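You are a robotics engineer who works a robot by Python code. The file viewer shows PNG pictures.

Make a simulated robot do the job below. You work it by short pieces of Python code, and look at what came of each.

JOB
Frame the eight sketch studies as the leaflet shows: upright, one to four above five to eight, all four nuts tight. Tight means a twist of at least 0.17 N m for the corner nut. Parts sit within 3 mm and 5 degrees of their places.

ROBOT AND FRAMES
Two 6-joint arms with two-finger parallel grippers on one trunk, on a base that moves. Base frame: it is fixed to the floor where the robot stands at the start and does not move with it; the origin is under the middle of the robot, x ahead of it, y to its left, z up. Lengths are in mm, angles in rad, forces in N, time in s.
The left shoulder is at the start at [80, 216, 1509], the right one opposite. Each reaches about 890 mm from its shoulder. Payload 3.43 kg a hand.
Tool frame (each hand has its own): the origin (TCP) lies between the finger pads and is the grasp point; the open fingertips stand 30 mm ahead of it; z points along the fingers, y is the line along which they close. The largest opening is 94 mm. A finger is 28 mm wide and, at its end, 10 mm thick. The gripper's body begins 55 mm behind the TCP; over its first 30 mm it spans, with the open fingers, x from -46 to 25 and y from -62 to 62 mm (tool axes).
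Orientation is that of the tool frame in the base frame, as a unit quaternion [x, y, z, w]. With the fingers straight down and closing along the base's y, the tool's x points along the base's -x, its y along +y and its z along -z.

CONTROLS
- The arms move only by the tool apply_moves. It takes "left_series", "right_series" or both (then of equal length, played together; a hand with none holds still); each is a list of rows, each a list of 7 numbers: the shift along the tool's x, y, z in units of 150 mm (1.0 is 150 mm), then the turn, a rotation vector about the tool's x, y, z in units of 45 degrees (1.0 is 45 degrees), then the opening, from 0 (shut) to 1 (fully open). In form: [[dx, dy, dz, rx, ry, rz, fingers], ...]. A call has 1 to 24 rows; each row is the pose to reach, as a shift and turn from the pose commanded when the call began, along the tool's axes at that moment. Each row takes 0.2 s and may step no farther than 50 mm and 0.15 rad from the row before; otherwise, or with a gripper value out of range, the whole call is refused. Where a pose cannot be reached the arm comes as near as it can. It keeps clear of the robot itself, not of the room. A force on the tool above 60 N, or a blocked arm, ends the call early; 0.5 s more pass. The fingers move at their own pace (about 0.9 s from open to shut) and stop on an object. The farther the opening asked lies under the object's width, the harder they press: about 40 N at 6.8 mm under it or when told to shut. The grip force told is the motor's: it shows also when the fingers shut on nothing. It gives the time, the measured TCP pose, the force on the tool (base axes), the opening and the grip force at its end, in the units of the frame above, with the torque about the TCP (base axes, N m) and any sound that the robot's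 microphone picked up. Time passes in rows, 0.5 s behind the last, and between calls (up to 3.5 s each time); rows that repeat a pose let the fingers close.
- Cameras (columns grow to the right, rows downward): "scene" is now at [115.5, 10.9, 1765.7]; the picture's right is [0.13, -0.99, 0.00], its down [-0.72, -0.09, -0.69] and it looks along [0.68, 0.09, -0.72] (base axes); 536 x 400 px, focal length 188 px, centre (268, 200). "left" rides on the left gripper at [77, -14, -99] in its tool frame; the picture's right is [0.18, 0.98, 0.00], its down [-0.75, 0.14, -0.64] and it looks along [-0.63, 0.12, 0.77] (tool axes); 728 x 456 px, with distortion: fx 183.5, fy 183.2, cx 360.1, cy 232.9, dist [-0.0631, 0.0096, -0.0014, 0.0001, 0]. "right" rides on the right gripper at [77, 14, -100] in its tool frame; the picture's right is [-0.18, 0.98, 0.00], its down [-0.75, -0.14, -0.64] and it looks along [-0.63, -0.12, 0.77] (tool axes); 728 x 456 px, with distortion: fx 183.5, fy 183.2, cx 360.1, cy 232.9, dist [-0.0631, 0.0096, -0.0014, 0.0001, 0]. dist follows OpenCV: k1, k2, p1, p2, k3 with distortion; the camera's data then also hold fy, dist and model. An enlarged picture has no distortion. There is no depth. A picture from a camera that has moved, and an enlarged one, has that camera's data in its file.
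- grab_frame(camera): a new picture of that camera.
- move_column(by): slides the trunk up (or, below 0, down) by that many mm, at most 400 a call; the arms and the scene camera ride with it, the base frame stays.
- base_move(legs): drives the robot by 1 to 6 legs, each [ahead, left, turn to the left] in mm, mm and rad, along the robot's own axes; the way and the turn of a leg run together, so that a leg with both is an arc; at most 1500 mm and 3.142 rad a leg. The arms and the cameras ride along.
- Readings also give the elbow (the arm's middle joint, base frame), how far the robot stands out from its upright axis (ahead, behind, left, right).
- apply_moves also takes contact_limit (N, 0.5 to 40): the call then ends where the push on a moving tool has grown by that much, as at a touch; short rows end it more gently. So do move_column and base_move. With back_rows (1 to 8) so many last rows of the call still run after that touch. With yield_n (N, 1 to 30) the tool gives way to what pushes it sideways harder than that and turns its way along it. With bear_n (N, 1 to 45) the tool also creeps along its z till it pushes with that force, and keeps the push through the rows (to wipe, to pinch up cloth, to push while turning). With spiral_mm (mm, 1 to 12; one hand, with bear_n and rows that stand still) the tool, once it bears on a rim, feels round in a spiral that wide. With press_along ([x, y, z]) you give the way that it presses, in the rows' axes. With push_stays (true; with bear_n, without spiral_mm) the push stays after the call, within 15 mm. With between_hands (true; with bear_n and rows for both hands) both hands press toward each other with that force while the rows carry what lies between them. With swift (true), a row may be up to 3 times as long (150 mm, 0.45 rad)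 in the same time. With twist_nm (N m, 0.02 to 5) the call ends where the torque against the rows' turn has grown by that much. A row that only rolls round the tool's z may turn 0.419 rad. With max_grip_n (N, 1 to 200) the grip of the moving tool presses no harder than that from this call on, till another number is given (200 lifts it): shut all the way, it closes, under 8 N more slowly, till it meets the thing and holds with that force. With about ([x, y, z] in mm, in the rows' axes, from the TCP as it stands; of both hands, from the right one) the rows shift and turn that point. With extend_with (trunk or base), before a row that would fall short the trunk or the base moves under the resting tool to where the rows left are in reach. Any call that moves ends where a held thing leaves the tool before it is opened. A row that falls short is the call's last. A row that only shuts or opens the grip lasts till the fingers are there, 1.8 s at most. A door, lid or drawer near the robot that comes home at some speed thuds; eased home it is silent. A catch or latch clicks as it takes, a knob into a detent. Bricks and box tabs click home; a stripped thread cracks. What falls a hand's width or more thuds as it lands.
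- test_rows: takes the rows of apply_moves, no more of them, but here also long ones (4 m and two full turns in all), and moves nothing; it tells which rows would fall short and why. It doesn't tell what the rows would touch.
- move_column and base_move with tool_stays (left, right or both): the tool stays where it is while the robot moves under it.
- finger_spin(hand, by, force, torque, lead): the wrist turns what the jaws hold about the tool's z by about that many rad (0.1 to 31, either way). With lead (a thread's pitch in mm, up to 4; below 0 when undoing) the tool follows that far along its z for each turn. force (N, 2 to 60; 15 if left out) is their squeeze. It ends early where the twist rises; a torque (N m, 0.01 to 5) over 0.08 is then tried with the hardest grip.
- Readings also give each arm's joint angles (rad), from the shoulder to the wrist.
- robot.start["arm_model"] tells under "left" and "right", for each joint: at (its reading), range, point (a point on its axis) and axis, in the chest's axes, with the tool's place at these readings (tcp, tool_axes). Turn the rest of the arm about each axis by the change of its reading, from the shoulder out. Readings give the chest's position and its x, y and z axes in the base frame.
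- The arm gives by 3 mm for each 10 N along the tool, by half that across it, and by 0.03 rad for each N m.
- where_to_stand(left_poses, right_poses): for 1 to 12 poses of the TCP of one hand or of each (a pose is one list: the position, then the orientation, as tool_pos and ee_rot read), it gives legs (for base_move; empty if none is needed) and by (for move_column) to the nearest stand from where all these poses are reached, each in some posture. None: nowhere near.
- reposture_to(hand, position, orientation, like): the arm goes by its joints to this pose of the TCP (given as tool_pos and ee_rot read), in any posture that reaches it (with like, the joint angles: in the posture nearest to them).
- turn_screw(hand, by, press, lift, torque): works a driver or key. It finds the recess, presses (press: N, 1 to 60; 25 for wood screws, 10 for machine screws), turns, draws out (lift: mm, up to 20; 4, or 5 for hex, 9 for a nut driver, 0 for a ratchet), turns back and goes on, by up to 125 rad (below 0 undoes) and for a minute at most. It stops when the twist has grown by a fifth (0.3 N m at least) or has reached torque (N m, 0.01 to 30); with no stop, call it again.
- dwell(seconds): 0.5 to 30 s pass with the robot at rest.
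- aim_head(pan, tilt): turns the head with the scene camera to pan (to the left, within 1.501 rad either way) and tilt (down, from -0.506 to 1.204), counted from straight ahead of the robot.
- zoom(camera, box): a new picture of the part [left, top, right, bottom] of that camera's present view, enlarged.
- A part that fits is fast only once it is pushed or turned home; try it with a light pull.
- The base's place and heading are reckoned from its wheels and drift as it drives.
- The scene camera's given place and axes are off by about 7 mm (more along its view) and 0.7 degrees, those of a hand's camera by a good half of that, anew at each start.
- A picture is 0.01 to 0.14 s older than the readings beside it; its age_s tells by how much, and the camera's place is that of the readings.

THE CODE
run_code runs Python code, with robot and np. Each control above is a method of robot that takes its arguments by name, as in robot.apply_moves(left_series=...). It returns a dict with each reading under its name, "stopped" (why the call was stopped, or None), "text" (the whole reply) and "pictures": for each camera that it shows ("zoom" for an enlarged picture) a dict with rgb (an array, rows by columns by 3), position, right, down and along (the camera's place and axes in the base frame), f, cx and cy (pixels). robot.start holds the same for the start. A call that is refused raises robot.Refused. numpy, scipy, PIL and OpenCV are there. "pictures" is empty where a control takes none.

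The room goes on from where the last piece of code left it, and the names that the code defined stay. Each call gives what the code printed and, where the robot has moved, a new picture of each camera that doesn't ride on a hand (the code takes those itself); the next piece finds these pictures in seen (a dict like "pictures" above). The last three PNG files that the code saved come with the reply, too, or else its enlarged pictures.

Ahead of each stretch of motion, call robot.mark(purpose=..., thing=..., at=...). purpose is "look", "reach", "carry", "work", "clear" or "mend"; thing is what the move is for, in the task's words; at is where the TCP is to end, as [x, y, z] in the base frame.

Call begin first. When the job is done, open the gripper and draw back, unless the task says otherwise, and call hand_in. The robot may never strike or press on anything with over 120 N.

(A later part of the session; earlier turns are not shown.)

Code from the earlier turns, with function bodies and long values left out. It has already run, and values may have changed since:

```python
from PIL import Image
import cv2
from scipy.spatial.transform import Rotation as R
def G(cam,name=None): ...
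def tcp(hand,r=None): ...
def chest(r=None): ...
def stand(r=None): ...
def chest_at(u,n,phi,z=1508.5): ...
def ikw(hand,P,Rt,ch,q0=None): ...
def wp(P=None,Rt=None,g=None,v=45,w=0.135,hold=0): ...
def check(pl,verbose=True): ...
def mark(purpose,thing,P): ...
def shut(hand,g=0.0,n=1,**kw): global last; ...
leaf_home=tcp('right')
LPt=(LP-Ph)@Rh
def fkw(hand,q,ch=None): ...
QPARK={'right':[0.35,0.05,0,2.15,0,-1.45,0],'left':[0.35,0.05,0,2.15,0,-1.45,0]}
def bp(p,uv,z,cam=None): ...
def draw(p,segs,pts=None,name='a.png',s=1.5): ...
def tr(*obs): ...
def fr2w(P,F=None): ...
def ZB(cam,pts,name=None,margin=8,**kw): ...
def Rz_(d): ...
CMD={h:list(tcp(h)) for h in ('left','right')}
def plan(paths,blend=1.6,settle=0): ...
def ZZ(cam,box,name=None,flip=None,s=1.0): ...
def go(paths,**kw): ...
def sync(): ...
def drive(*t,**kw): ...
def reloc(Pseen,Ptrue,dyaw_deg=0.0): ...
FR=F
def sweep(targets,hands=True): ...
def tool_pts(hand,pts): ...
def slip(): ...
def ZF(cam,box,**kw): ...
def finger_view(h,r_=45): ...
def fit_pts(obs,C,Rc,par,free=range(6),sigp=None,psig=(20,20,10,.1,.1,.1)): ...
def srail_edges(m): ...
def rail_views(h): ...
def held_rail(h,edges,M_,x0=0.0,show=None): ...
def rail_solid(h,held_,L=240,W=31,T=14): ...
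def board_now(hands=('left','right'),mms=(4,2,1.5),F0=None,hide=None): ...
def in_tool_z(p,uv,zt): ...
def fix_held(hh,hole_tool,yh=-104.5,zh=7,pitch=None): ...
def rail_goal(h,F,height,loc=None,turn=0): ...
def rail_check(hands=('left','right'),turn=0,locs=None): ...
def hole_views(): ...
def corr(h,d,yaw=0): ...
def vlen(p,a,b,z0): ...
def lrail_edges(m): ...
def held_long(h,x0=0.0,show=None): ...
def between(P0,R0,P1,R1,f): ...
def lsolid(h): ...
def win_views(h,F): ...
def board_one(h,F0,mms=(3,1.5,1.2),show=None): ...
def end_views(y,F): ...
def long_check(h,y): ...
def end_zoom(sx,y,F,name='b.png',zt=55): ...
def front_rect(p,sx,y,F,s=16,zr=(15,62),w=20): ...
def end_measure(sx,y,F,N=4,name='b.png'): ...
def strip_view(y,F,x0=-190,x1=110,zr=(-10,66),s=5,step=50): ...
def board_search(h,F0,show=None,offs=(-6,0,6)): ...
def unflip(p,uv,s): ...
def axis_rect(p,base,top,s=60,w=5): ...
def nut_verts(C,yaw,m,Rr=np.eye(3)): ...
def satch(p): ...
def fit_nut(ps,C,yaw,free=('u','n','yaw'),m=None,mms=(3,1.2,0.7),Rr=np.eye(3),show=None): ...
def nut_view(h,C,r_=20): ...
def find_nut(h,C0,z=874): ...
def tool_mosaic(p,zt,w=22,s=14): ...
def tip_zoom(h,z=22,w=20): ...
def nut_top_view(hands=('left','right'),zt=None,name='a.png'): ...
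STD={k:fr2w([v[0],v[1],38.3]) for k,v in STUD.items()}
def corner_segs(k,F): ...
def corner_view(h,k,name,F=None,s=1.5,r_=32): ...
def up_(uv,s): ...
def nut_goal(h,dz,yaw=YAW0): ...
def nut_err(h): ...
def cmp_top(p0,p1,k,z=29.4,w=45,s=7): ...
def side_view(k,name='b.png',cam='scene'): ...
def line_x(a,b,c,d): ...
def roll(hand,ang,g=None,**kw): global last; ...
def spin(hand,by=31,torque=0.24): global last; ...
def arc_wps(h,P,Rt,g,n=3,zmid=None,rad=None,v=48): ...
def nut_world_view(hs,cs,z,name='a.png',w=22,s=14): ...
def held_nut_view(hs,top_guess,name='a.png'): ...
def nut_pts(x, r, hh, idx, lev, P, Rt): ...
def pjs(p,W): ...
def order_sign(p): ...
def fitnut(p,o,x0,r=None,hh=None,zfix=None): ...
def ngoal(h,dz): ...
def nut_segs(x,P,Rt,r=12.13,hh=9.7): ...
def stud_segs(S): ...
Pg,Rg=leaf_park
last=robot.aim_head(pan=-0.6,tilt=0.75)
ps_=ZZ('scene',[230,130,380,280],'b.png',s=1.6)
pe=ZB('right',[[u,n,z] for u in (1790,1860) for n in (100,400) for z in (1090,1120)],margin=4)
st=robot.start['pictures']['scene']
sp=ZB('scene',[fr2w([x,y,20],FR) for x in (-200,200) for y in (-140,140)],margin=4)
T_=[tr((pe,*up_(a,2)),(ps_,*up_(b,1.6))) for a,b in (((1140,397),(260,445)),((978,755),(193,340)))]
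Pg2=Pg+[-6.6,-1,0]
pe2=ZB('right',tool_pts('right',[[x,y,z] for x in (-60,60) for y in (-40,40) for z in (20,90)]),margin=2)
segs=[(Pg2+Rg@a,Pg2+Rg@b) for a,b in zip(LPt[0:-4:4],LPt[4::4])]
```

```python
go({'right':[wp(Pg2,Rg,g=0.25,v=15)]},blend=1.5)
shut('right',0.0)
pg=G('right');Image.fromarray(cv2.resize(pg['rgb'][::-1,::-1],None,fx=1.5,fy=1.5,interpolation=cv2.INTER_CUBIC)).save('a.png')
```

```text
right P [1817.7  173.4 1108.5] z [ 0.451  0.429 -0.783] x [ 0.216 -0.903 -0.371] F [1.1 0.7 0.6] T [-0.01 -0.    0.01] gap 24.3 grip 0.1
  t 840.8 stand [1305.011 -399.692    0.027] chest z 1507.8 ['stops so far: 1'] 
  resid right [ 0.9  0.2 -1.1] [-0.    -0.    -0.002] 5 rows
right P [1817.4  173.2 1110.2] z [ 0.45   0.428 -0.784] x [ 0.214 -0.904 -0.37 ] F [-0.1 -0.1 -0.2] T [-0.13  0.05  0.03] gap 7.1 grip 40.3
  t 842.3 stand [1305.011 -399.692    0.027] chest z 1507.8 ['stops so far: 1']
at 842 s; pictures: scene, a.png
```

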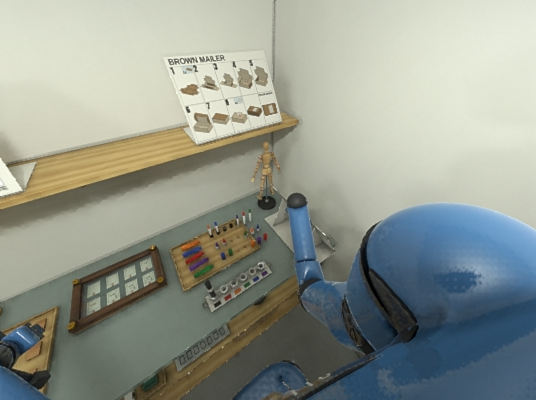

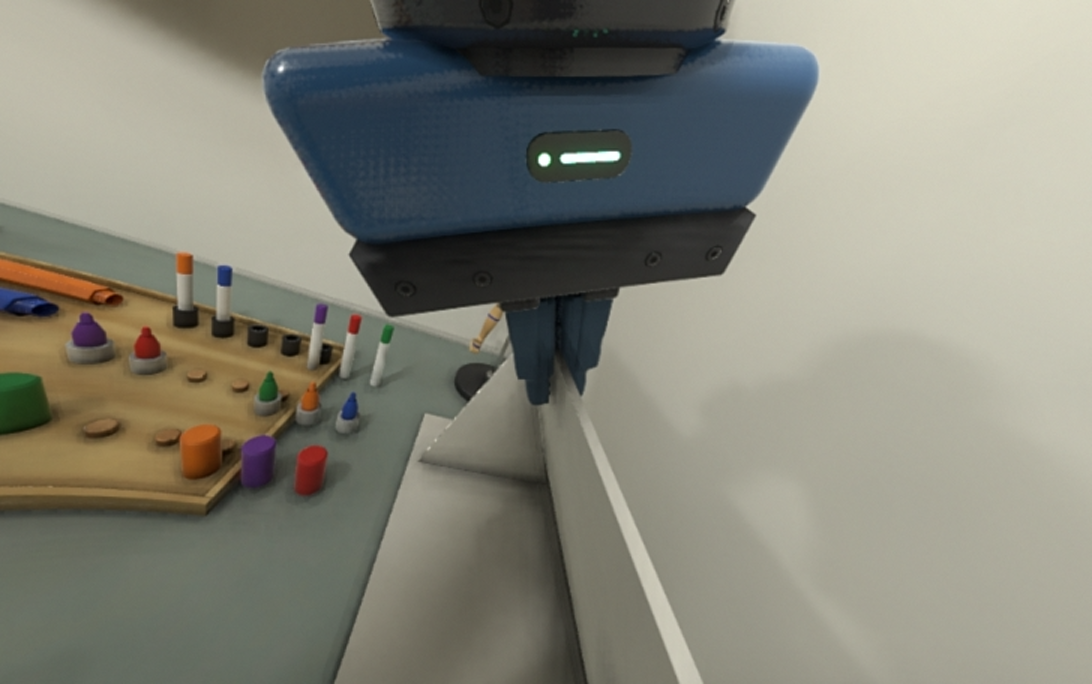

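```python
sync();Pk,Rk=CMD['right'][0].copy(),CMD['right'][1].copy()
Ph,Rh=leaf_home
for su in (332,400,470,540,610):
    out=[]
    for P_,R_ in ((Ph,Rh),(Ph+[0,0,110],Rh),(Ph-70*Rh[:,2],Rh),(Ph+[0,25,150],Rz_(45)@Rh)):
        q,e,pts=ikw('right',P_,R_,chest_at(su,-315,0),[0.3,0.8,0,1.2,0,-1.5,0.5]);out.append((round(e,1),q.round(2).tolist()))
    print(su);[print('   ',o) for o in out]
mark('carry','leaflet back to its place',Ph)
go({'right':[wp(Pk+[0,0,30],Rk,v=10),wp(Pk+[0,0,200],Rk,v=32)]},blend=2)
pg=G('right');Image.fromarray(cv2.resize(pg['rgb'][::-1,::-1],None,fx=1.5,fy=1.5,interpolation=cv2.INTER_CUBIC)).save('a.png')
```

```text
332
    (0.0, [0.58, 0.81, 0.0, 0.82, -0.66, -1.78, 0.8])
    (1.7, [0.58, 0.85, 0.0, 1.09, -0.72, -2.01, 0.59])
    (0.0, [0.51, 0.87, 0.0, 0.89, -0.67, -1.91, 0.78])
    (0.0, [0.58, 0.69, 0.0, 1.54, -0.58, -1.81, -0.16])
400
    (0.0, [0.48, 0.67, 0.0, 1.09, -0.67, -1.93, 0.8])
    (42.0, [0.48, 0.75, 0.0, 1.3, -0.77, -2.01, 0.59])
    (14.0, [0.41, 0.75, 0.0, 1.11, -0.69, -2.01, 0.79])
    (0.0, [0.47, 0.61, 0.0, 1.7, -0.64, -1.92, -0.13])
470
    (14.6, [0.37, 0.57, 0.0, 1.26, -0.67, -2.01, 0.85])
    (79.6, [0.36, 0.67, 0.0, 1.45, -0.81, -2.01, 0.61])
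    (50.1, [0.29, 0.67, 0.0, 1.26, -0.7, -2.01, 0.83])
    (4.6, [0.33, 0.55, 0.0, 1.81, -0.72, -2.01, -0.08])
540
    (47.4, [0.24, 0.51, 0.0, 1.36, -0.67, -2.01, 0.93])
    (115.2, [0.22, 0.63, 0.0, 1.55, -0.85, -2.01, 0.66])
    (82.7, [0.17, 0.63, 0.0, 1.35, -0.7, -2.01, 0.91])
    (32.3, [0.18, 0.51, 0.0, 1.88, -0.8, -2.01, -0.03])
610
    (77.6, [0.1, 0.48, 0.0, 1.43, -0.65, -2.01, 1.03])
    (149.1, [0.07, 0.62, 0.0, 1.61, -0.89, -2.01, 0.73])
    (111.7, [0.03, 0.62, 0.0, 1.39, -0.69, -2.01, 1.01])
    (58.9, [0.02, 0.5, 0.0, 1.92, -0.88, -2.01, 0.04])
right P [1818.2  170.9 1310.7] z [ 0.448  0.427 -0.786] x [ 0.213 -0.904 -0.37 ] F [ 0.2 -0.4 -2.3] T [-0.06  0.18  0.01] gap 7.1 grip 40.3
  t 845.0 stand [1305.011 -399.692    0.027] chest z 1507.8 ['stops so far: 1'] 
  resid right [ 0.9 -2.3  0.5] [-0.001  0.003  0.   ] 11 rows
at 845 s; pictures: scene, a.png
```

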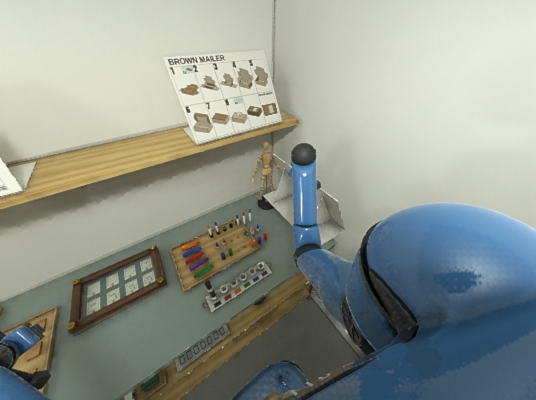

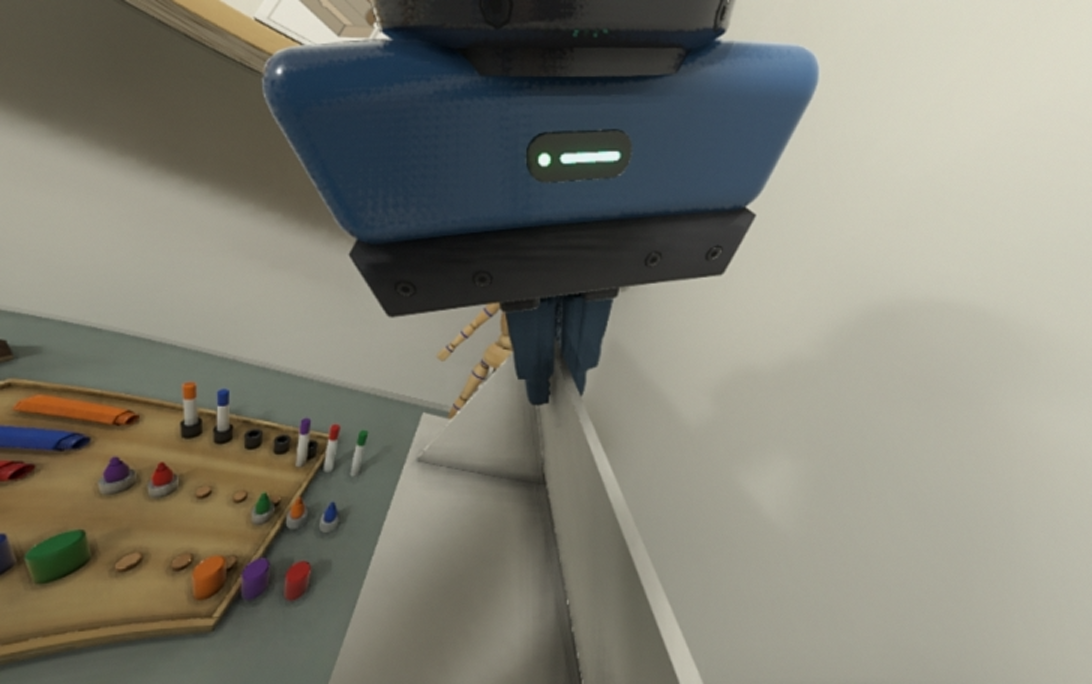

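```python
sweep([(325,-315,0)])
drive((325,-315,0))
sp=G('scene')
segs=[(STD[k]+[0,0,5],STD[k]+[0,0,-9]) for k in STD]+[((30,0,853),(1900,0,853))]
draw(sp,segs,name='a.png',s=2.5)
pg=G('right');Image.fromarray(cv2.resize(pg['rgb'][::-1,::-1],None,fx=1.5,fy=1.5,interpolation=cv2.INTER_CUBIC)).save('b.png')
```

```text
leg [ 97.68 978.83  -0.03]
   [1182. -391.] 1 bench 146 wall 771 umin 828 nmin -785 {'left': [792.0, 123.0, 1217.0], 'right': [1697.0, 180.0, 1310.0]}
   [1060. -381.] 1 bench 137 wall 762 umin 706 nmin -776 {'left': [671.0, 133.0, 1217.0], 'right': [1576.0, 188.0, 1310.0]}
   [ 937. -371.] 1 bench 128 wall 753 umin 584 nmin -766 {'left': [550.0, 145.0, 1217.0], 'right': [1456.0, 196.0, 1310.0]}
   [ 815. -361.] 1 bench 118 wall 743 umin 461 nmin -756 {'left': [430.0, 156.0, 1217.0], 'right': [1335.0, 205.0, 1310.0]}
   [ 692. -350.] 1 bench 108 wall 733 umin 339 nmin -745 {'left': [309.0, 168.0, 1217.0], 'right': [1214.0, 214.0, 1310.0]}
   [ 570. -339.] 0 bench 97 wall 722 umin 217 nmin -734 {'left': [188.0, 181.0, 1217.0], 'right': [1094.0, 223.0, 1310.0]}
   [ 447. -327.] 0 bench 86 wall 711 umin 95 nmin -722 {'left': [67.0, 194.0, 1217.0], 'right': [973.0, 233.0, 1310.0]}
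   [ 325. -315.] 0 bench 75 wall 700 umin -27 nmin -710 {'left': [-53.0, 207.0, 1217.0], 'right': [853.0, 243.0, 1310.0]}
left P [ -73.5  201.9 1215.5] z [-0.233  0.642 -0.731] x [ 0.255 -0.685 -0.683] F [-0.6  0.8 -0.9] T [ 0.01 -0.02  0.  ] gap 37.6 grip 0.0
right P [ 831.1  238.5 1311.6] z [ 0.457  0.417 -0.786] x [ 0.19  -0.909 -0.371] F [-0.2  0.1 -2.8] T [-0.03  0.13 -0.01] gap 7.1 grip 40.0
  t 850.8 stand [ 307.496 -320.611    0.007] chest z 1506.6 ['stops so far: 1']
at 851 s; pictures: scene, a.png, b.png
```

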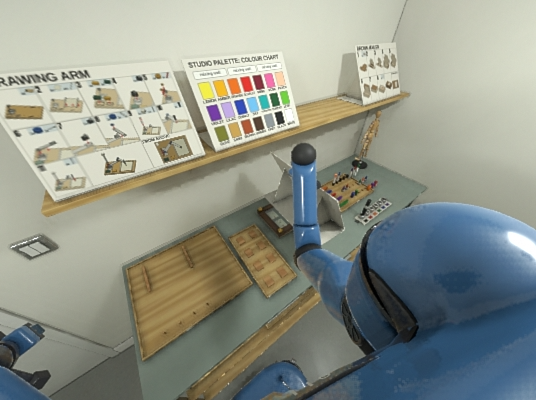

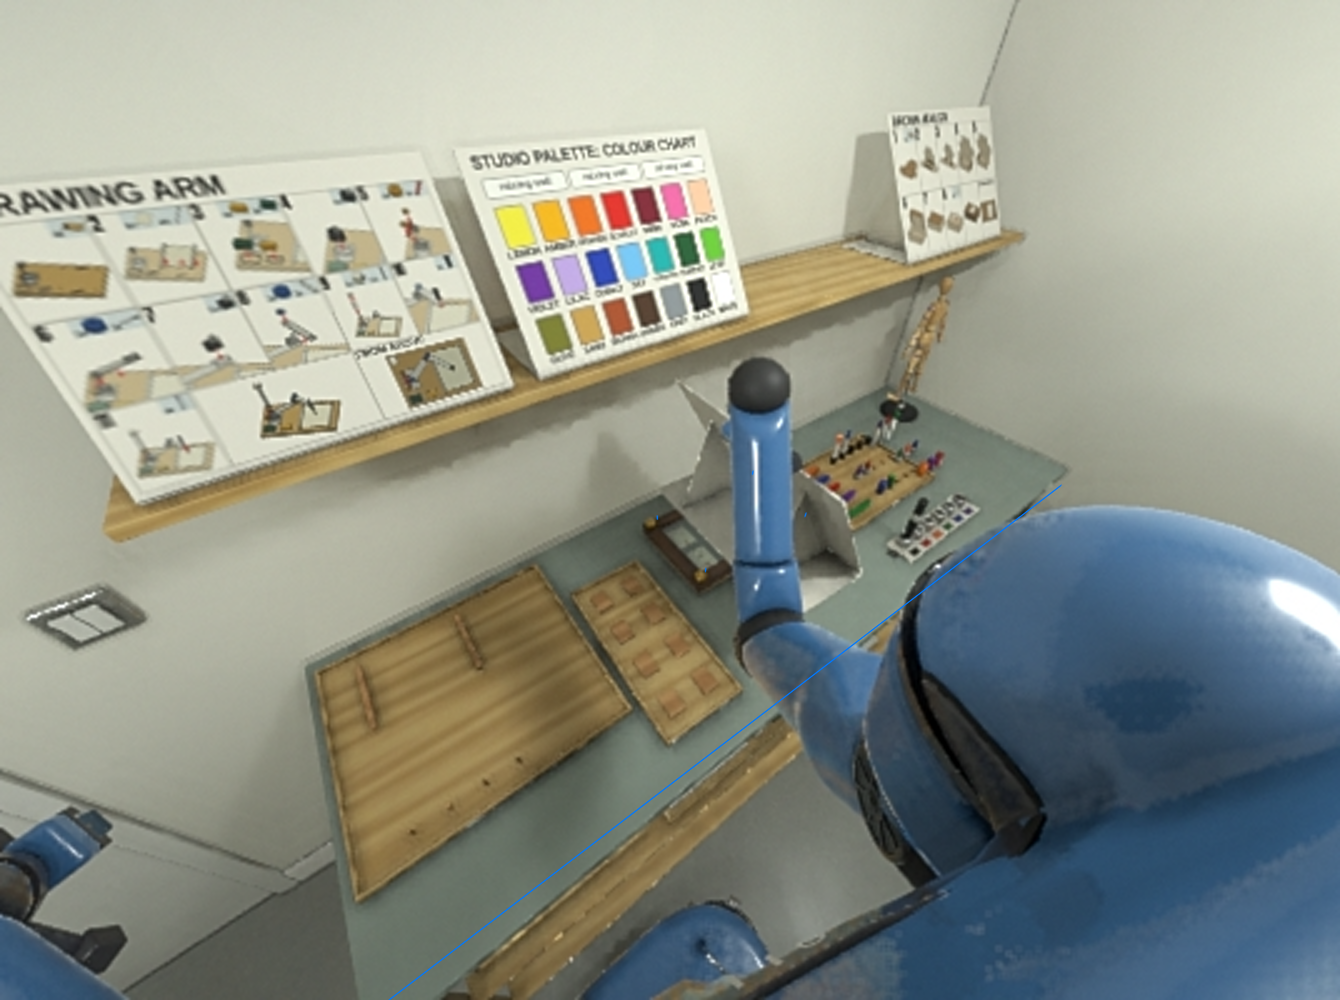

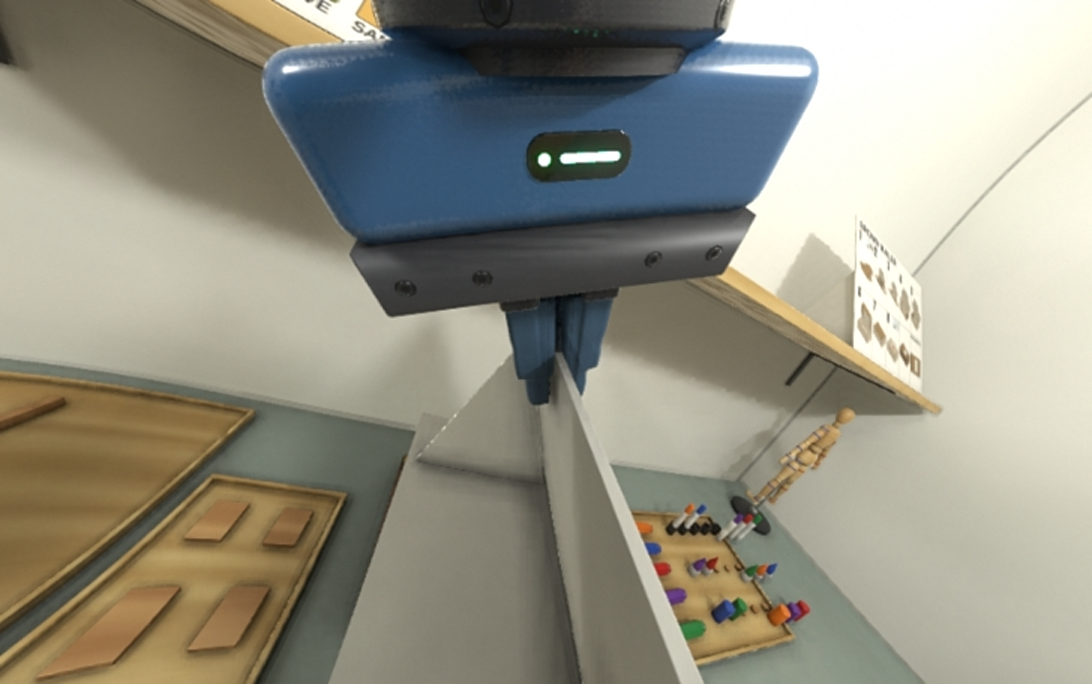

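```python
sp=ZZ('scene',[220,190,310,305],'a.png',s=2.2)
print(sp['rgb'].shape)
pr=ZB('right',[[u,n,870] for u in (560,850) for n in (230,540)],margin=4)
Image.fromarray(cv2.resize(pr['rgb'],None,fx=1.5,fy=1.5,interpolation=cv2.INTER_CUBIC)).save('b.png')
```

```text
(400, 536, 3)
at 851 s; pictures: a.png, b.png
```

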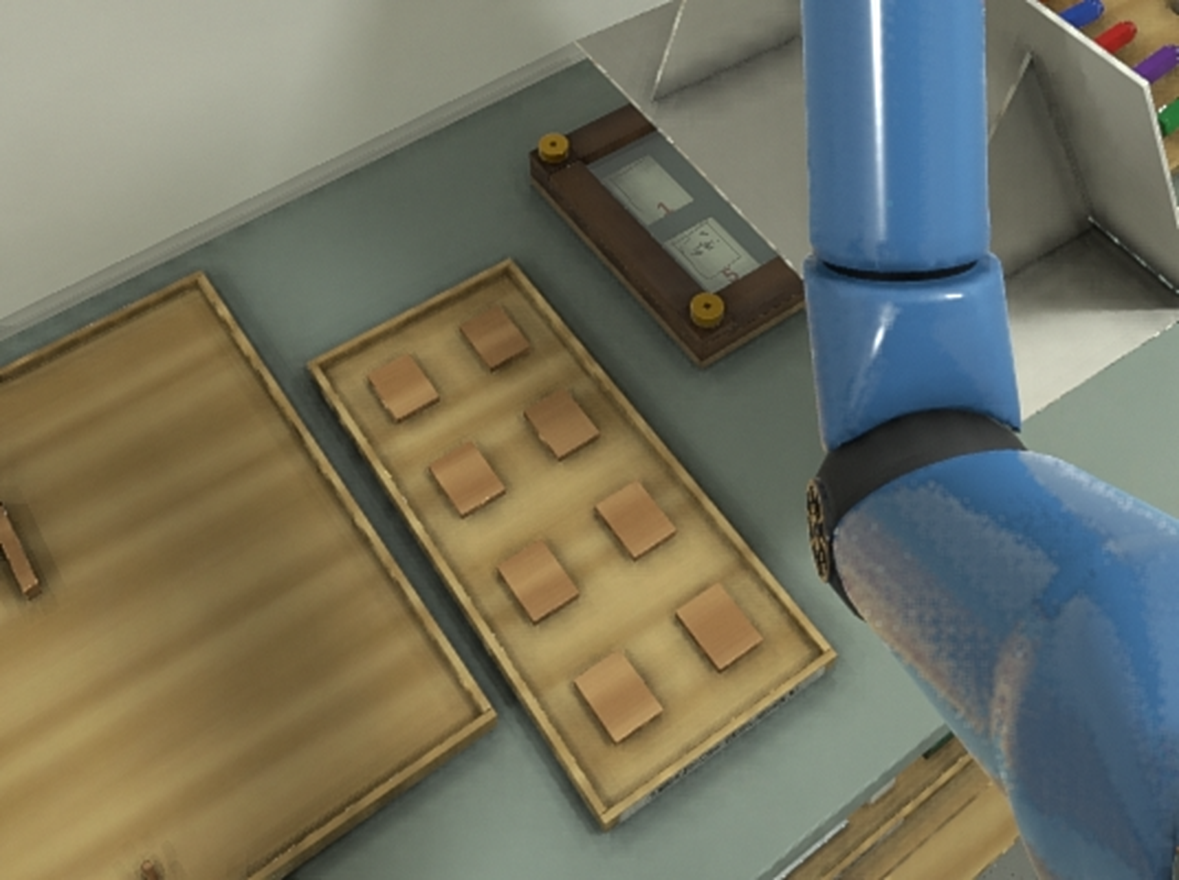

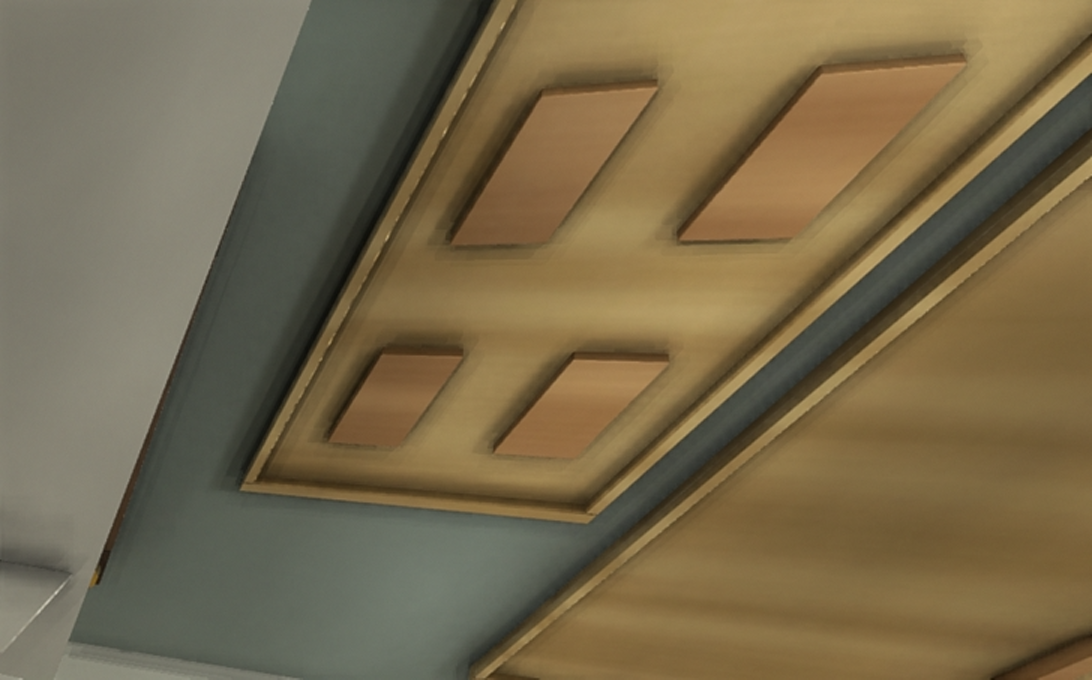

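```python
for z in (901,905):
    print(z,'FL',bp(sp,up_((553,144),2.2),z).round(1),'NL',bp(sp,up_((707,306),2.2),z).round(1),'true',STD['FL'][:2].round(1),STD['NL'][:2].round(1))
for z in (868,873):
    print(z,'tray scene',[bp(sp,up_(q,2.2),z).round(1).tolist() for q in ((509,258),(836,655),(606,822),(307,365))])
    print(z,'tray hand',[bp(pr,up_(q,1.5),z).round(1).tolist() for q in ((241,489),(592,523),(495,2))])
print('tri',tr((pr,*up_((241,489),1.5)),(sp,*up_((509,258),2.2))),tr((pr,*up_((592,523),1.5)),(sp,*up_((307,365),2.2))))
print('FL nut left side, hand',bp(pr,up_((98,585),1.5),905).round(1))
print('bench edge',[bp(sp,up_(q,2.2),851).round(1).tolist() for q in ((775,878),(943,724))])
W=Ph+LPt@Rh.T;print('home footprint',W[[0,2,3,-4,-2,-1]].round())
```

```text
901 FL [794.6 515.9 901. ] NL [797.3 306.5 901. ] true [815.8 522.5] [814.6 313.5]
905 FL [792.6 512.6 905. ] NL [795.2 304.2 905. ] true [815.8 522.5] [814.6 313.5]
868 tray scene [[712.1, 455.8, 868.0], [711.4, 56.1, 868.0], [532.7, 57.0, 868.0], [531.7, 453.9, 868.0]]
868 tray hand [[710.2, 455.5, 868.0], [528.9, 457.1, 868.0], [711.4, 253.3, 868.0]]
873 tray scene [[710.1, 452.1, 873.0], [709.4, 54.6, 873.0], [531.7, 55.5, 873.0], [530.7, 450.2, 873.0]]
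873 tray hand [[711.0, 452.1, 873.0], [531.5, 453.7, 873.0], [712.1, 252.0, 873.0]]
tri (array([710.7, 453.2, 871.4]), [0.0, 0.0]) (array([531.1, 453.2, 871.3]), [1.4, 1.4])
FL nut left side, hand [776.7 516.8 905. ]
bench edge [[599.9, -20.0, 851.0], [744.1, -11.3, 851.0]]
home footprint [[ 755.  183. 1110.]
 [ 755.   33.  847.]
 [ 755.  225.  847.]
 [1185.  183. 1110.]
 [1185.   33.  847.]
 [1185.  225.  847.]]
at 851 s; pictures: none, as the robot has not moved
```

```python
reloc(np.array([795.5,411.2]),np.array([815.2,418.0]),-0.7);sync();print(stand(),CMD['right'][0].round())
P0,R0=CMD['right']
# leaflet as it is held now: same grip as before
yaw_now=np.degrees(R.from_matrix(R0@Rh.T).as_rotvec());print(yaw_now.round(1))
ws=[wp(np.array([945,222,1245.]),Rz_(55)@Rh,v=35,w=0.11),wp(np.array([968,188,1185.]),Rz_(12)@Rh,v=35,w=0.11),wp(Ph+[0,0,32],Rh,v=20,w=0.08)]
pl=plan({'right':ws},2,0);print(check(pl))
q=last['right_joint angles']
for P,qq,g in pl['right']:
    Rt=R.from_quat(qq).as_matrix();W=P+LPt@Rt.T;q,e,pts=ikw('right',P,Rt,chest(),q)
    ov=W[(W[:,0]>785)&(W[:,0]<1175)&(W[:,1]>282)]
    arm=np.vstack([pts[i]+(pts[i+1]-pts[i])*s for i in (2,3,4) for s in np.linspace(0,1,8)])
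    print(P.round(),'u',W[:,0].min().round(),W[:,0].max().round(),'n',W[:,1].min().round(),W[:,1].max().round(),'zmin',W[:,2].min().round(),'over frame',len(ov),'arm dist',np.linalg.norm(W[:,None]-arm[None],axis=2).min().round())
```

```text
[ 318.292 -307.794   -0.006] [ 849.  245. 1312.]
[ 0.4 -0.2 89. ]
right 17 rows; ik err 0.0 end q [ 0.6   0.82  0.    0.91 -0.67 -1.84  0.72] min q6 -1.89 min q4 0.91 q7 -0.72 0.72 elbow low [ 654.  -25. 1230.]
True
[ 853.  244. 1308.] u 797.0 1008.0 n 28.0 467.0 zmin 1047.0 over frame 43 arm dist 133.0
[ 866.  241. 1299.] u 793.0 1038.0 n 15.0 466.0 zmin 1038.0 over frame 40 arm dist 130.0
[ 884.  236. 1287.] u 790.0 1076.0 n -1.0 462.0 zmin 1027.0 over frame 39 arm dist 126.0
[ 902.  232. 1275.] u 787.0 1112.0 n -14.0 456.0 zmin 1015.0 over frame 37 arm dist 117.0
[ 919.  228. 1263.] u 785.0 1146.0 n -24.0 447.0 zmin 1003.0 over frame 36 arm dist 109.0
[ 936.  224. 1251.] u 784.0 1176.0 n -31.0 435.0 zmin 991.0 over frame 31 arm dist 101.0
[ 946.  219. 1241.] u 779.0 1196.0 n -36.0 420.0 zmin 981.0 over frame 25 arm dist 91.0
[ 950.  214. 1232.] u 769.0 1208.0 n -37.0 403.0 zmin 972.0 over frame 24 arm dist 81.0
[ 953.  209. 1223.] u 761.0 1216.0 n -36.0 384.0 zmin 963.0 over frame 21 arm dist 73.0
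[ 957.  205. 1214.] u 755.0 1220.0 n -32.0 363.0 zmin 954.0 over frame 16 arm dist 71.0
[ 960.  200. 1205.] u 751.0 1222.0 n -25.0 340.0 zmin 946.0 over frame 11 arm dist 74.0
[ 964.  195. 1197.] u 750.0 1220.0 n -15.0 315.0 zmin 937.0 over frame 6 arm dist 84.0
[ 966.  190. 1187.] u 751.0 1215.0 n -3.0 290.0 zmin 927.0 over frame 2 arm dist 97.0
[ 967.  186. 1173.] u 752.0 1207.0 n 9.0 266.0 zmin 913.0 over frame 0 arm dist 111.0
[ 966.  182. 1156.] u 753.0 1197.0 n 21.0 246.0 zmin 896.0 over frame 0 arm dist 126.0
[ 966.  179. 1143.] u 754.0 1188.0 n 30.0 231.0 zmin 884.0 over frame 0 arm dist 135.0
[ 965.  178. 1139.] u 755.0 1185.0 n 33.0 225.0 zmin 879.0 over frame 0 arm dist 139.0
at 851 s; pictures: none, as the robot has not moved
```

```python
def evalp(ws,show=False):
    pl=plan({'right':ws},2,0);ok=check(pl,verbose=False);q=last['right_joint angles'];dm=1e9;zf_=1e9;um=0
    for P,qq,g in pl['right']:
        Rt=R.from_quat(qq).as_matrix();W=P+LPt@Rt.T;q,e,pts=ikw('right',P,Rt,chest(),q)
        ov=W[(W[:,0]>780)&(W[:,0]<1180)&(W[:,1]>275)]
        arm=np.vstack([pts[i]+(pts[i+1]-pts[i])*s for i in (2,3,4) for s in np.linspace(0,1,10)])
        d=np.linalg.norm(W[:,None]-arm[None],axis=2).min();dm=min(dm,d);um=max(um,W[:,0].max())
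        if len(ov): zf_=min(zf_,ov[:,2].min()-847)
        if show: print(P.round(),'u',W[:,0].min().round(),W[:,0].max().round(),'n',W[:,1].min().round(),W[:,1].max().round(),'h',(W[:,2].min()-847).round(),len(ov),round(d))
    print(ok,len(pl['right']),'arm dist',round(dm),'height over frame',round(zf_),'umax',round(um))
evalp([wp(np.array([985,215,1187.]),Rz_(55)@Rh,v=35,w=0.11),wp(Ph+[0,0,48],Rh,v=20,w=0.11)])
ws=[wp(np.array([975,228,1215.]),Rz_(62)@Rh,v=35,w=0.11),wp(np.array([985,205,1188.]),Rz_(25)@Rh,v=35,w=0.11),wp(Ph+[3,0,55],Rh,v=25,w=0.10),wp(Ph+[3,0,22],Rh,v=15)]
evalp(ws,True)
```

```text
True 17 arm dist 95 height over frame 55 umax 1241
[ 855.  244. 1306.] u 800.0 1010.0 n 29.0 467.0 h 198.0 44 134
[ 874.  241. 1292.] u 804.0 1042.0 n 18.0 466.0 h 184.0 43 135
[ 900.  238. 1272.] u 811.0 1087.0 n 3.0 464.0 h 165.0 41 135
[ 926.  235. 1252.] u 818.0 1131.0 n -9.0 459.0 h 145.0 39 133
[ 952.  231. 1233.] u 826.0 1172.0 n -19.0 452.0 h 126.0 37 131
[ 970.  227. 1218.] u 827.0 1203.0 n -27.0 442.0 h 111.0 32 127
[ 977.  224. 1210.] u 819.0 1222.0 n -32.0 431.0 h 103.0 28 117
[ 978.  220. 1206.] u 806.0 1232.0 n -34.0 417.0 h 99.0 27 107
[ 980.  216. 1201.] u 795.0 1240.0 n -34.0 401.0 h 95.0 25 98
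[ 982.  213. 1197.] u 786.0 1245.0 n -30.0 383.0 h 90.0 22 93
[ 983.  209. 1193.] u 779.0 1247.0 n -25.0 363.0 h 86.0 18 92
[ 984.  205. 1188.] u 774.0 1244.0 n -17.0 341.0 h 81.0 12 94
[ 981.  199. 1182.] u 768.0 1237.0 n -9.0 318.0 h 76.0 8 99
[ 978.  194. 1177.] u 763.0 1227.0 n 1.0 293.0 h 70.0 5 106
[ 974.  188. 1171.] u 759.0 1214.0 n 12.0 268.0 h 64.0 0 116
[ 971.  182. 1165.] u 758.0 1200.0 n 24.0 243.0 h 58.0 0 125
[ 969.  179. 1155.] u 758.0 1190.0 n 31.0 228.0 h 49.0 0 132
[ 968.  178. 1142.] u 758.0 1188.0 n 33.0 225.0 h 36.0 0 138
[ 968.  178. 1132.] u 758.0 1188.0 n 33.0 225.0 h 26.0 0 142
[ 968.  178. 1129.] u 758.0 1188.0 n 33.0 225.0 h 22.0 0 144
True 20 arm dist 92 height over frame 70 umax 1247
at 851 s; pictures: none, as the robot has not moved
```

```python
ws=[wp(np.array([977,228,1228.]),Rz_(62)@Rh,v=35,w=0.11),wp(np.array([988,203,1203.]),Rz_(25)@Rh,v=35,w=0.11),wp(Ph+[3,0,68],Rh,v=25,w=0.10),wp(Ph+[3,0,22],Rh,v=17)]
evalp(ws)
go({'right':ws},blend=2)
sp=ZZ('scene',[230,180,370,310],'a.png',s=2.2)
pg=G('right');Image.fromarray(cv2.resize(pg['rgb'][::-1,::-1],None,fx=1.5,fy=1.5,interpolation=cv2.INTER_CUBIC)).save('b.png')
```

```text
True 20 arm dist 86 height over frame 82 umax 1249
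right P [ 969.4  177.5 1128.6] z [ 0.415 -0.452 -0.79 ] x [-0.91  -0.193 -0.367] F [ 0.  0. -3.] T [ 0.12  0.07 -0.01] gap 7.1 grip 39.1
  t 855.1 stand [ 318.379 -307.745   -0.006] chest z 1507.3 ['stops so far: 1'] 
  resid right [ 1.1 -1.  -0.1] [ 0.006 -0.001 -0.   ] 20 rows
at 855 s; pictures: scene, a.png, b.png
```

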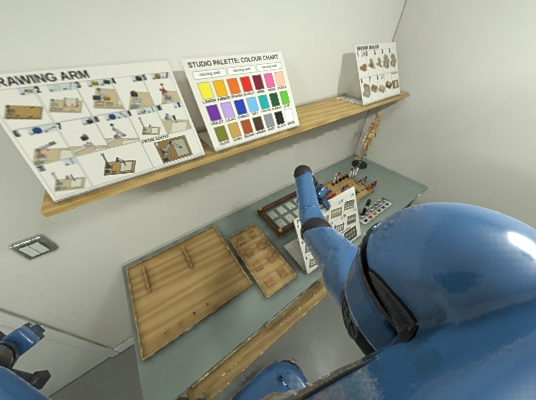

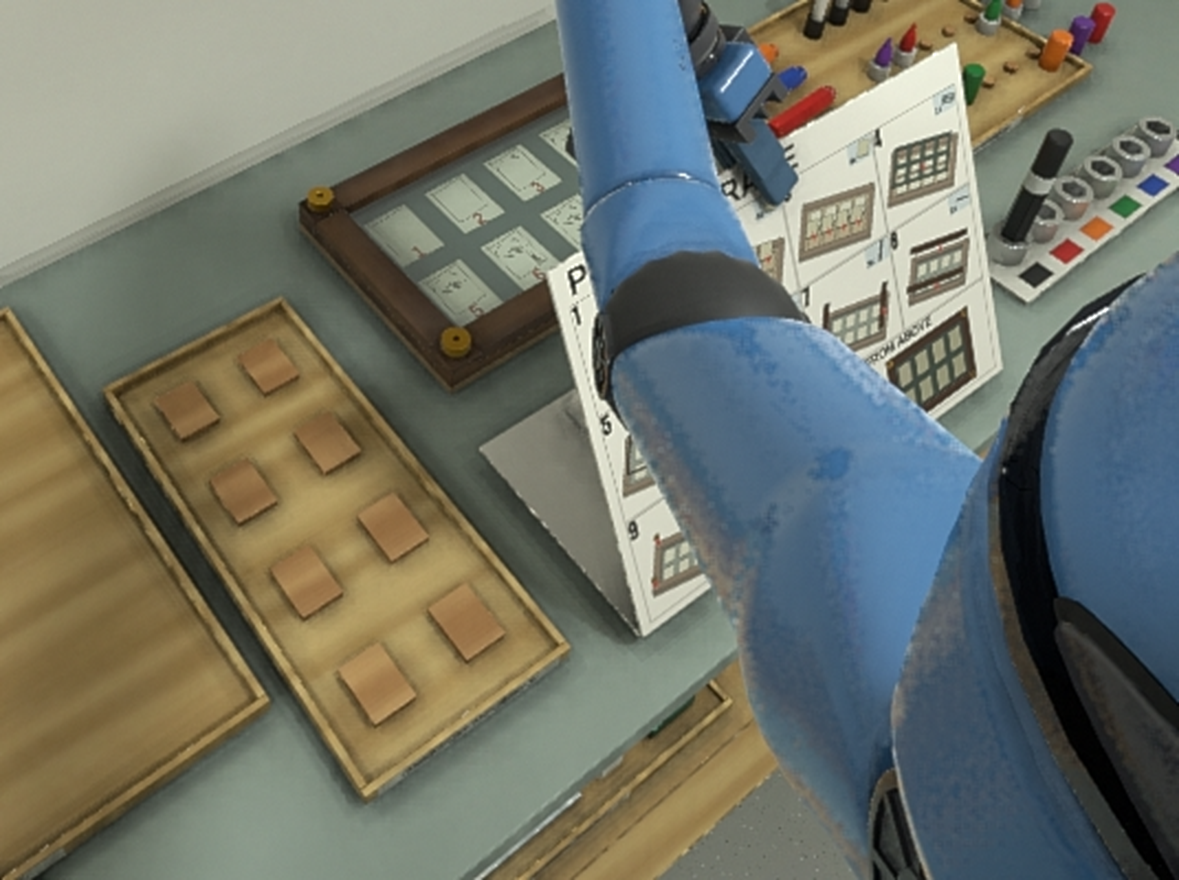

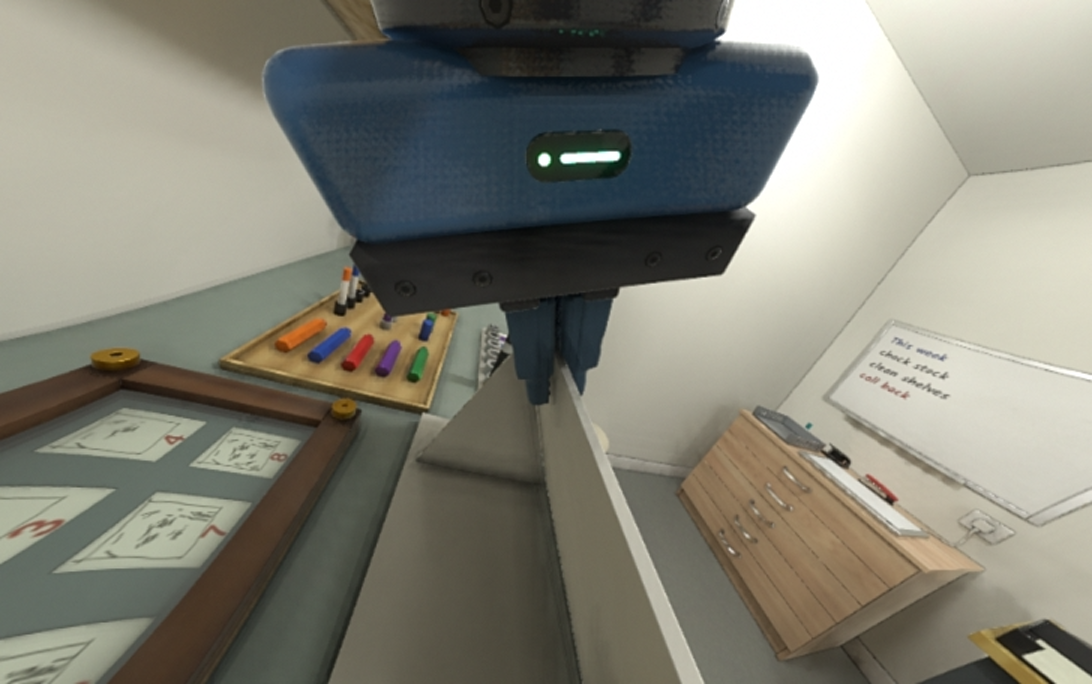

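```python
st=robot.start['pictures']['scene']
im=cv2.resize(st['rgb'][120:230,240:360],None,fx=9,fy=9,interpolation=cv2.INTER_CUBIC);Image.fromarray(im).save('a.png')
print('now: leaflet front-left foot',bp(sp,up_((642,636),2.2),849+22).round(1),'front-right foot',bp(sp,up_((1002,370),2.2),849+22).round(1),'back-left',bp(sp,up_((480,449),2.2),851+22).round(1))
print('now: tray near-right',bp(sp,up_((569,648),2.2),870).round(1),'big tray near-right',bp(sp,up_((270,703),2.2),870).round(1),'frame NL top corner',bp(sp,up_((452,368),2.2),886).round(1))
```

```text
now: leaflet front-left foot [773.9  38.8 871. ] front-right foot [1194.4   30.2  871. ] back-left [776.3 229.2 873. ]
now: tray near-right [725.   63.2 870. ] big tray near-right [527.7 155.2 870. ] frame NL top corner [801.2 299.1 886. ]
at 855 s; pictures: a.png
```

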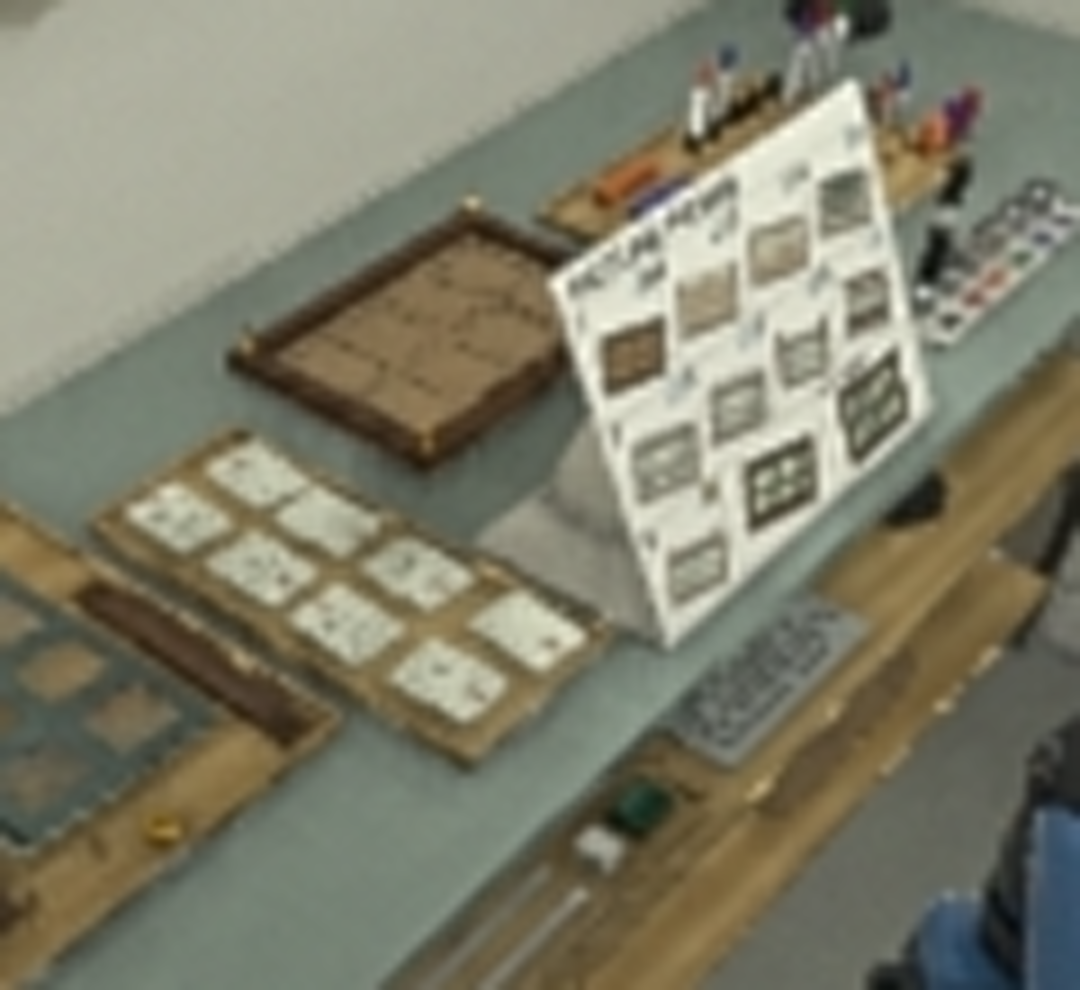

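```python
def bp0(uv,z):
    u,v=up_(uv,9)+[240,120];d=np.array(st['along'])+np.array(st['right'])*(u-st['cx'])/st['f']+np.array(st['down'])*(v-st['cy'])/st['f']
    o=np.array(st['position']);return (o+d*(z-o[2])/d[2])[:2]
A=np.array([bp0((340,718),870),bp0((427,445),880),bp0((248,345),890),bp0((473,205),895),bp0((610,628),870)])
B=np.array([[527.7,155.2],STD['NL'][:2],STD['FL'][:2],STD['FR'][:2],[725,63.2]])
a=A-A.mean(0);b=B-B.mean(0);ang=np.arctan2((a[:,0]*b[:,1]-a[:,1]*b[:,0]).sum(),(a*b).sum());M=Rz_(np.degrees(ang))[:2,:2]
f=lambda x:(x-A.mean(0))@M.T+B.mean(0)
print((f(A)-B).round(1))
print('start: front-left foot',f(bp0((669,648),849)).round(),'front-right',f(bp0((932,408),849)).round(),'top-left',f(bp0((550,281),1107)).round(),'top-right',f(bp0((852,77),1107)).round())
print('now top-left',bp(sp,up_((549,271),2.2),1129).round(),'top-right',bp(sp,up_((955,43),2.2),1129).round())
```

```text
[[-1.9  7.7]
 [-0.1 -1.4]
 [-5.3 -6. ]
 [-7.2 -8.9]
 [14.4  8.6]]
start: front-left foot [772.  35.] front-right [1201.   32.] top-left [777. 192.] top-right [1207.  189.]
now top-left [ 783.  188. 1129.] top-right [1206.  181. 1129.]
at 855 s; pictures: none, as the robot has not moved
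```

```python
go({'right':[wp(CMD['right'][0]+[0,1,-16],v=5),wp(CMD['right'][0]+[0,1,-26],v=2.5)]},blend=1,contact_limit=3.5)
print(last['stopped'])
```

```text
right P [ 970.6  180.3 1109.2] z [ 0.416 -0.456 -0.787] x [-0.909 -0.195 -0.368] F [ 0.1  0.  -1.7] T [ 0.01 -0.06 -0.04] gap 7.1 grip 39.7
  t 857.0 stand [ 318.428 -307.832   -0.006] chest z 1507.3 ['stops so far: 1', "stopped in row 7 (right hand): the force on the tool changed by as much as was asked; the commanded pose now lies on the row's line, as far along as the tool got"] 
  resid right [2.3 0.9 0. ] [ 0.001 -0.002  0.001] 9 rows
stopped in row 7 (right hand): the force on the tool changed by as much as was asked; the commanded pose now lies on the row's line, as far along as the tool got
at 857 s; pictures: scene
```

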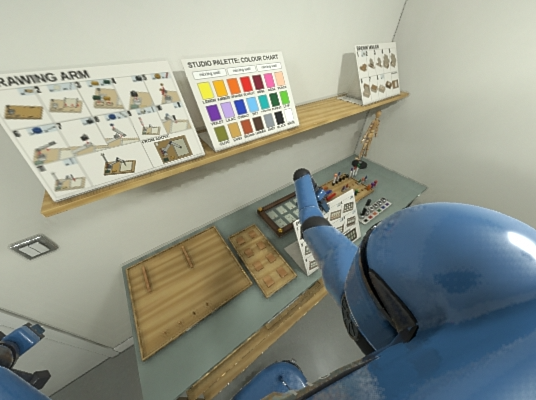

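```python
P0,R0=CMD['right'];PR_,RR_=fkw('right',QPARK['right']);PR_=PR_+[0,0,60]
mid=between(P0,R0,PR_,RR_,0.4)[1]
ws=[wp(P0+[0,0,-0.5],R0,g=0.3,hold=3),wp(P0-60*R0[:,2],R0,g=0.4,v=18),wp(np.array([860,215,1225.]),mid,v=40),wp(PR_,RR_,g=0.4,v=40)]
pl=plan({'right':ws},1.2,0);ok=check(pl);W=P0+LPt@R0.T
q=last['right_joint angles'];dd=[]
for P,qq,g in pl['right']:
    Rt=R.from_quat(qq).as_matrix();q,e,pts=ikw('right',P,Rt,chest(),q)
    arm=np.vstack([pts[i]+(pts[i+1]-pts[i])*s for i in (2,3,4) for s in np.linspace(0,1,10)])
    low=min((P+Rt@x)[2] for x in [[a,b,30] for a in (-14,14) for b in (-30,30)]+[[77,14,-100],[-46,62,-55],[25,62,-55],[25,-62,-55]])
    dd.append((round(np.linalg.norm(W[:,None]-arm[None],axis=2).min()),round(low)))
print(PR_.round(),dd)
if ok and min(d[0] for d in dd)>100:
    mark('clear','leaflet: let go and draw back',PR_)
    go({'right':ws},blend=1.2,pre={'right':0.3})
    sp=ZZ('scene',[230,170,390,310],'a.png',s=2.2)
    pg=G('right');Image.fromarray(cv2.resize(pg['rgb'][::-1,::-1],None,fx=1.5,fy=1.5,interpolation=cv2.INTER_CUBIC)).save('b.png')
```

```text
right 19 rows; ik err 0.0 end q [ 0.35  0.15  0.    2.25 -0.   -1.65  0.  ] min q6 -1.95 min q4 0.79 q7 0.0 0.78 elbow low [ 566. -143. 1155.]
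[ 701.  214. 1214.] [(152, 1066), (152, 1065), (152, 1065), (155, 1069), (163, 1082), (171, 1095), (177, 1109), (177, 1124), (179, 1140), (187, 1157), (197, 1173), (207, 1184), (217, 1185), (228, 1184), (240, 1184), (251, 1183), (263, 1183), (272, 1183), (275, 1183)]
right P [ 701.2  213.4 1213.1] z [ 0.239  0.639 -0.731] x [-0.262 -0.683 -0.682] F [-0.  -0.1 -0.7] T [-0.   -0.01 -0.02] gap 38.1 grip 0.1
  t 862.5 stand [ 318.428 -307.832   -0.006] chest z 1506.6 ['stops so far: 1'] 
  resid right [ 0.6 -0.5 -1. ] [ 0.002  0.003 -0.003] 20 rows
at 862 s; pictures: scene, a.png, b.png
```

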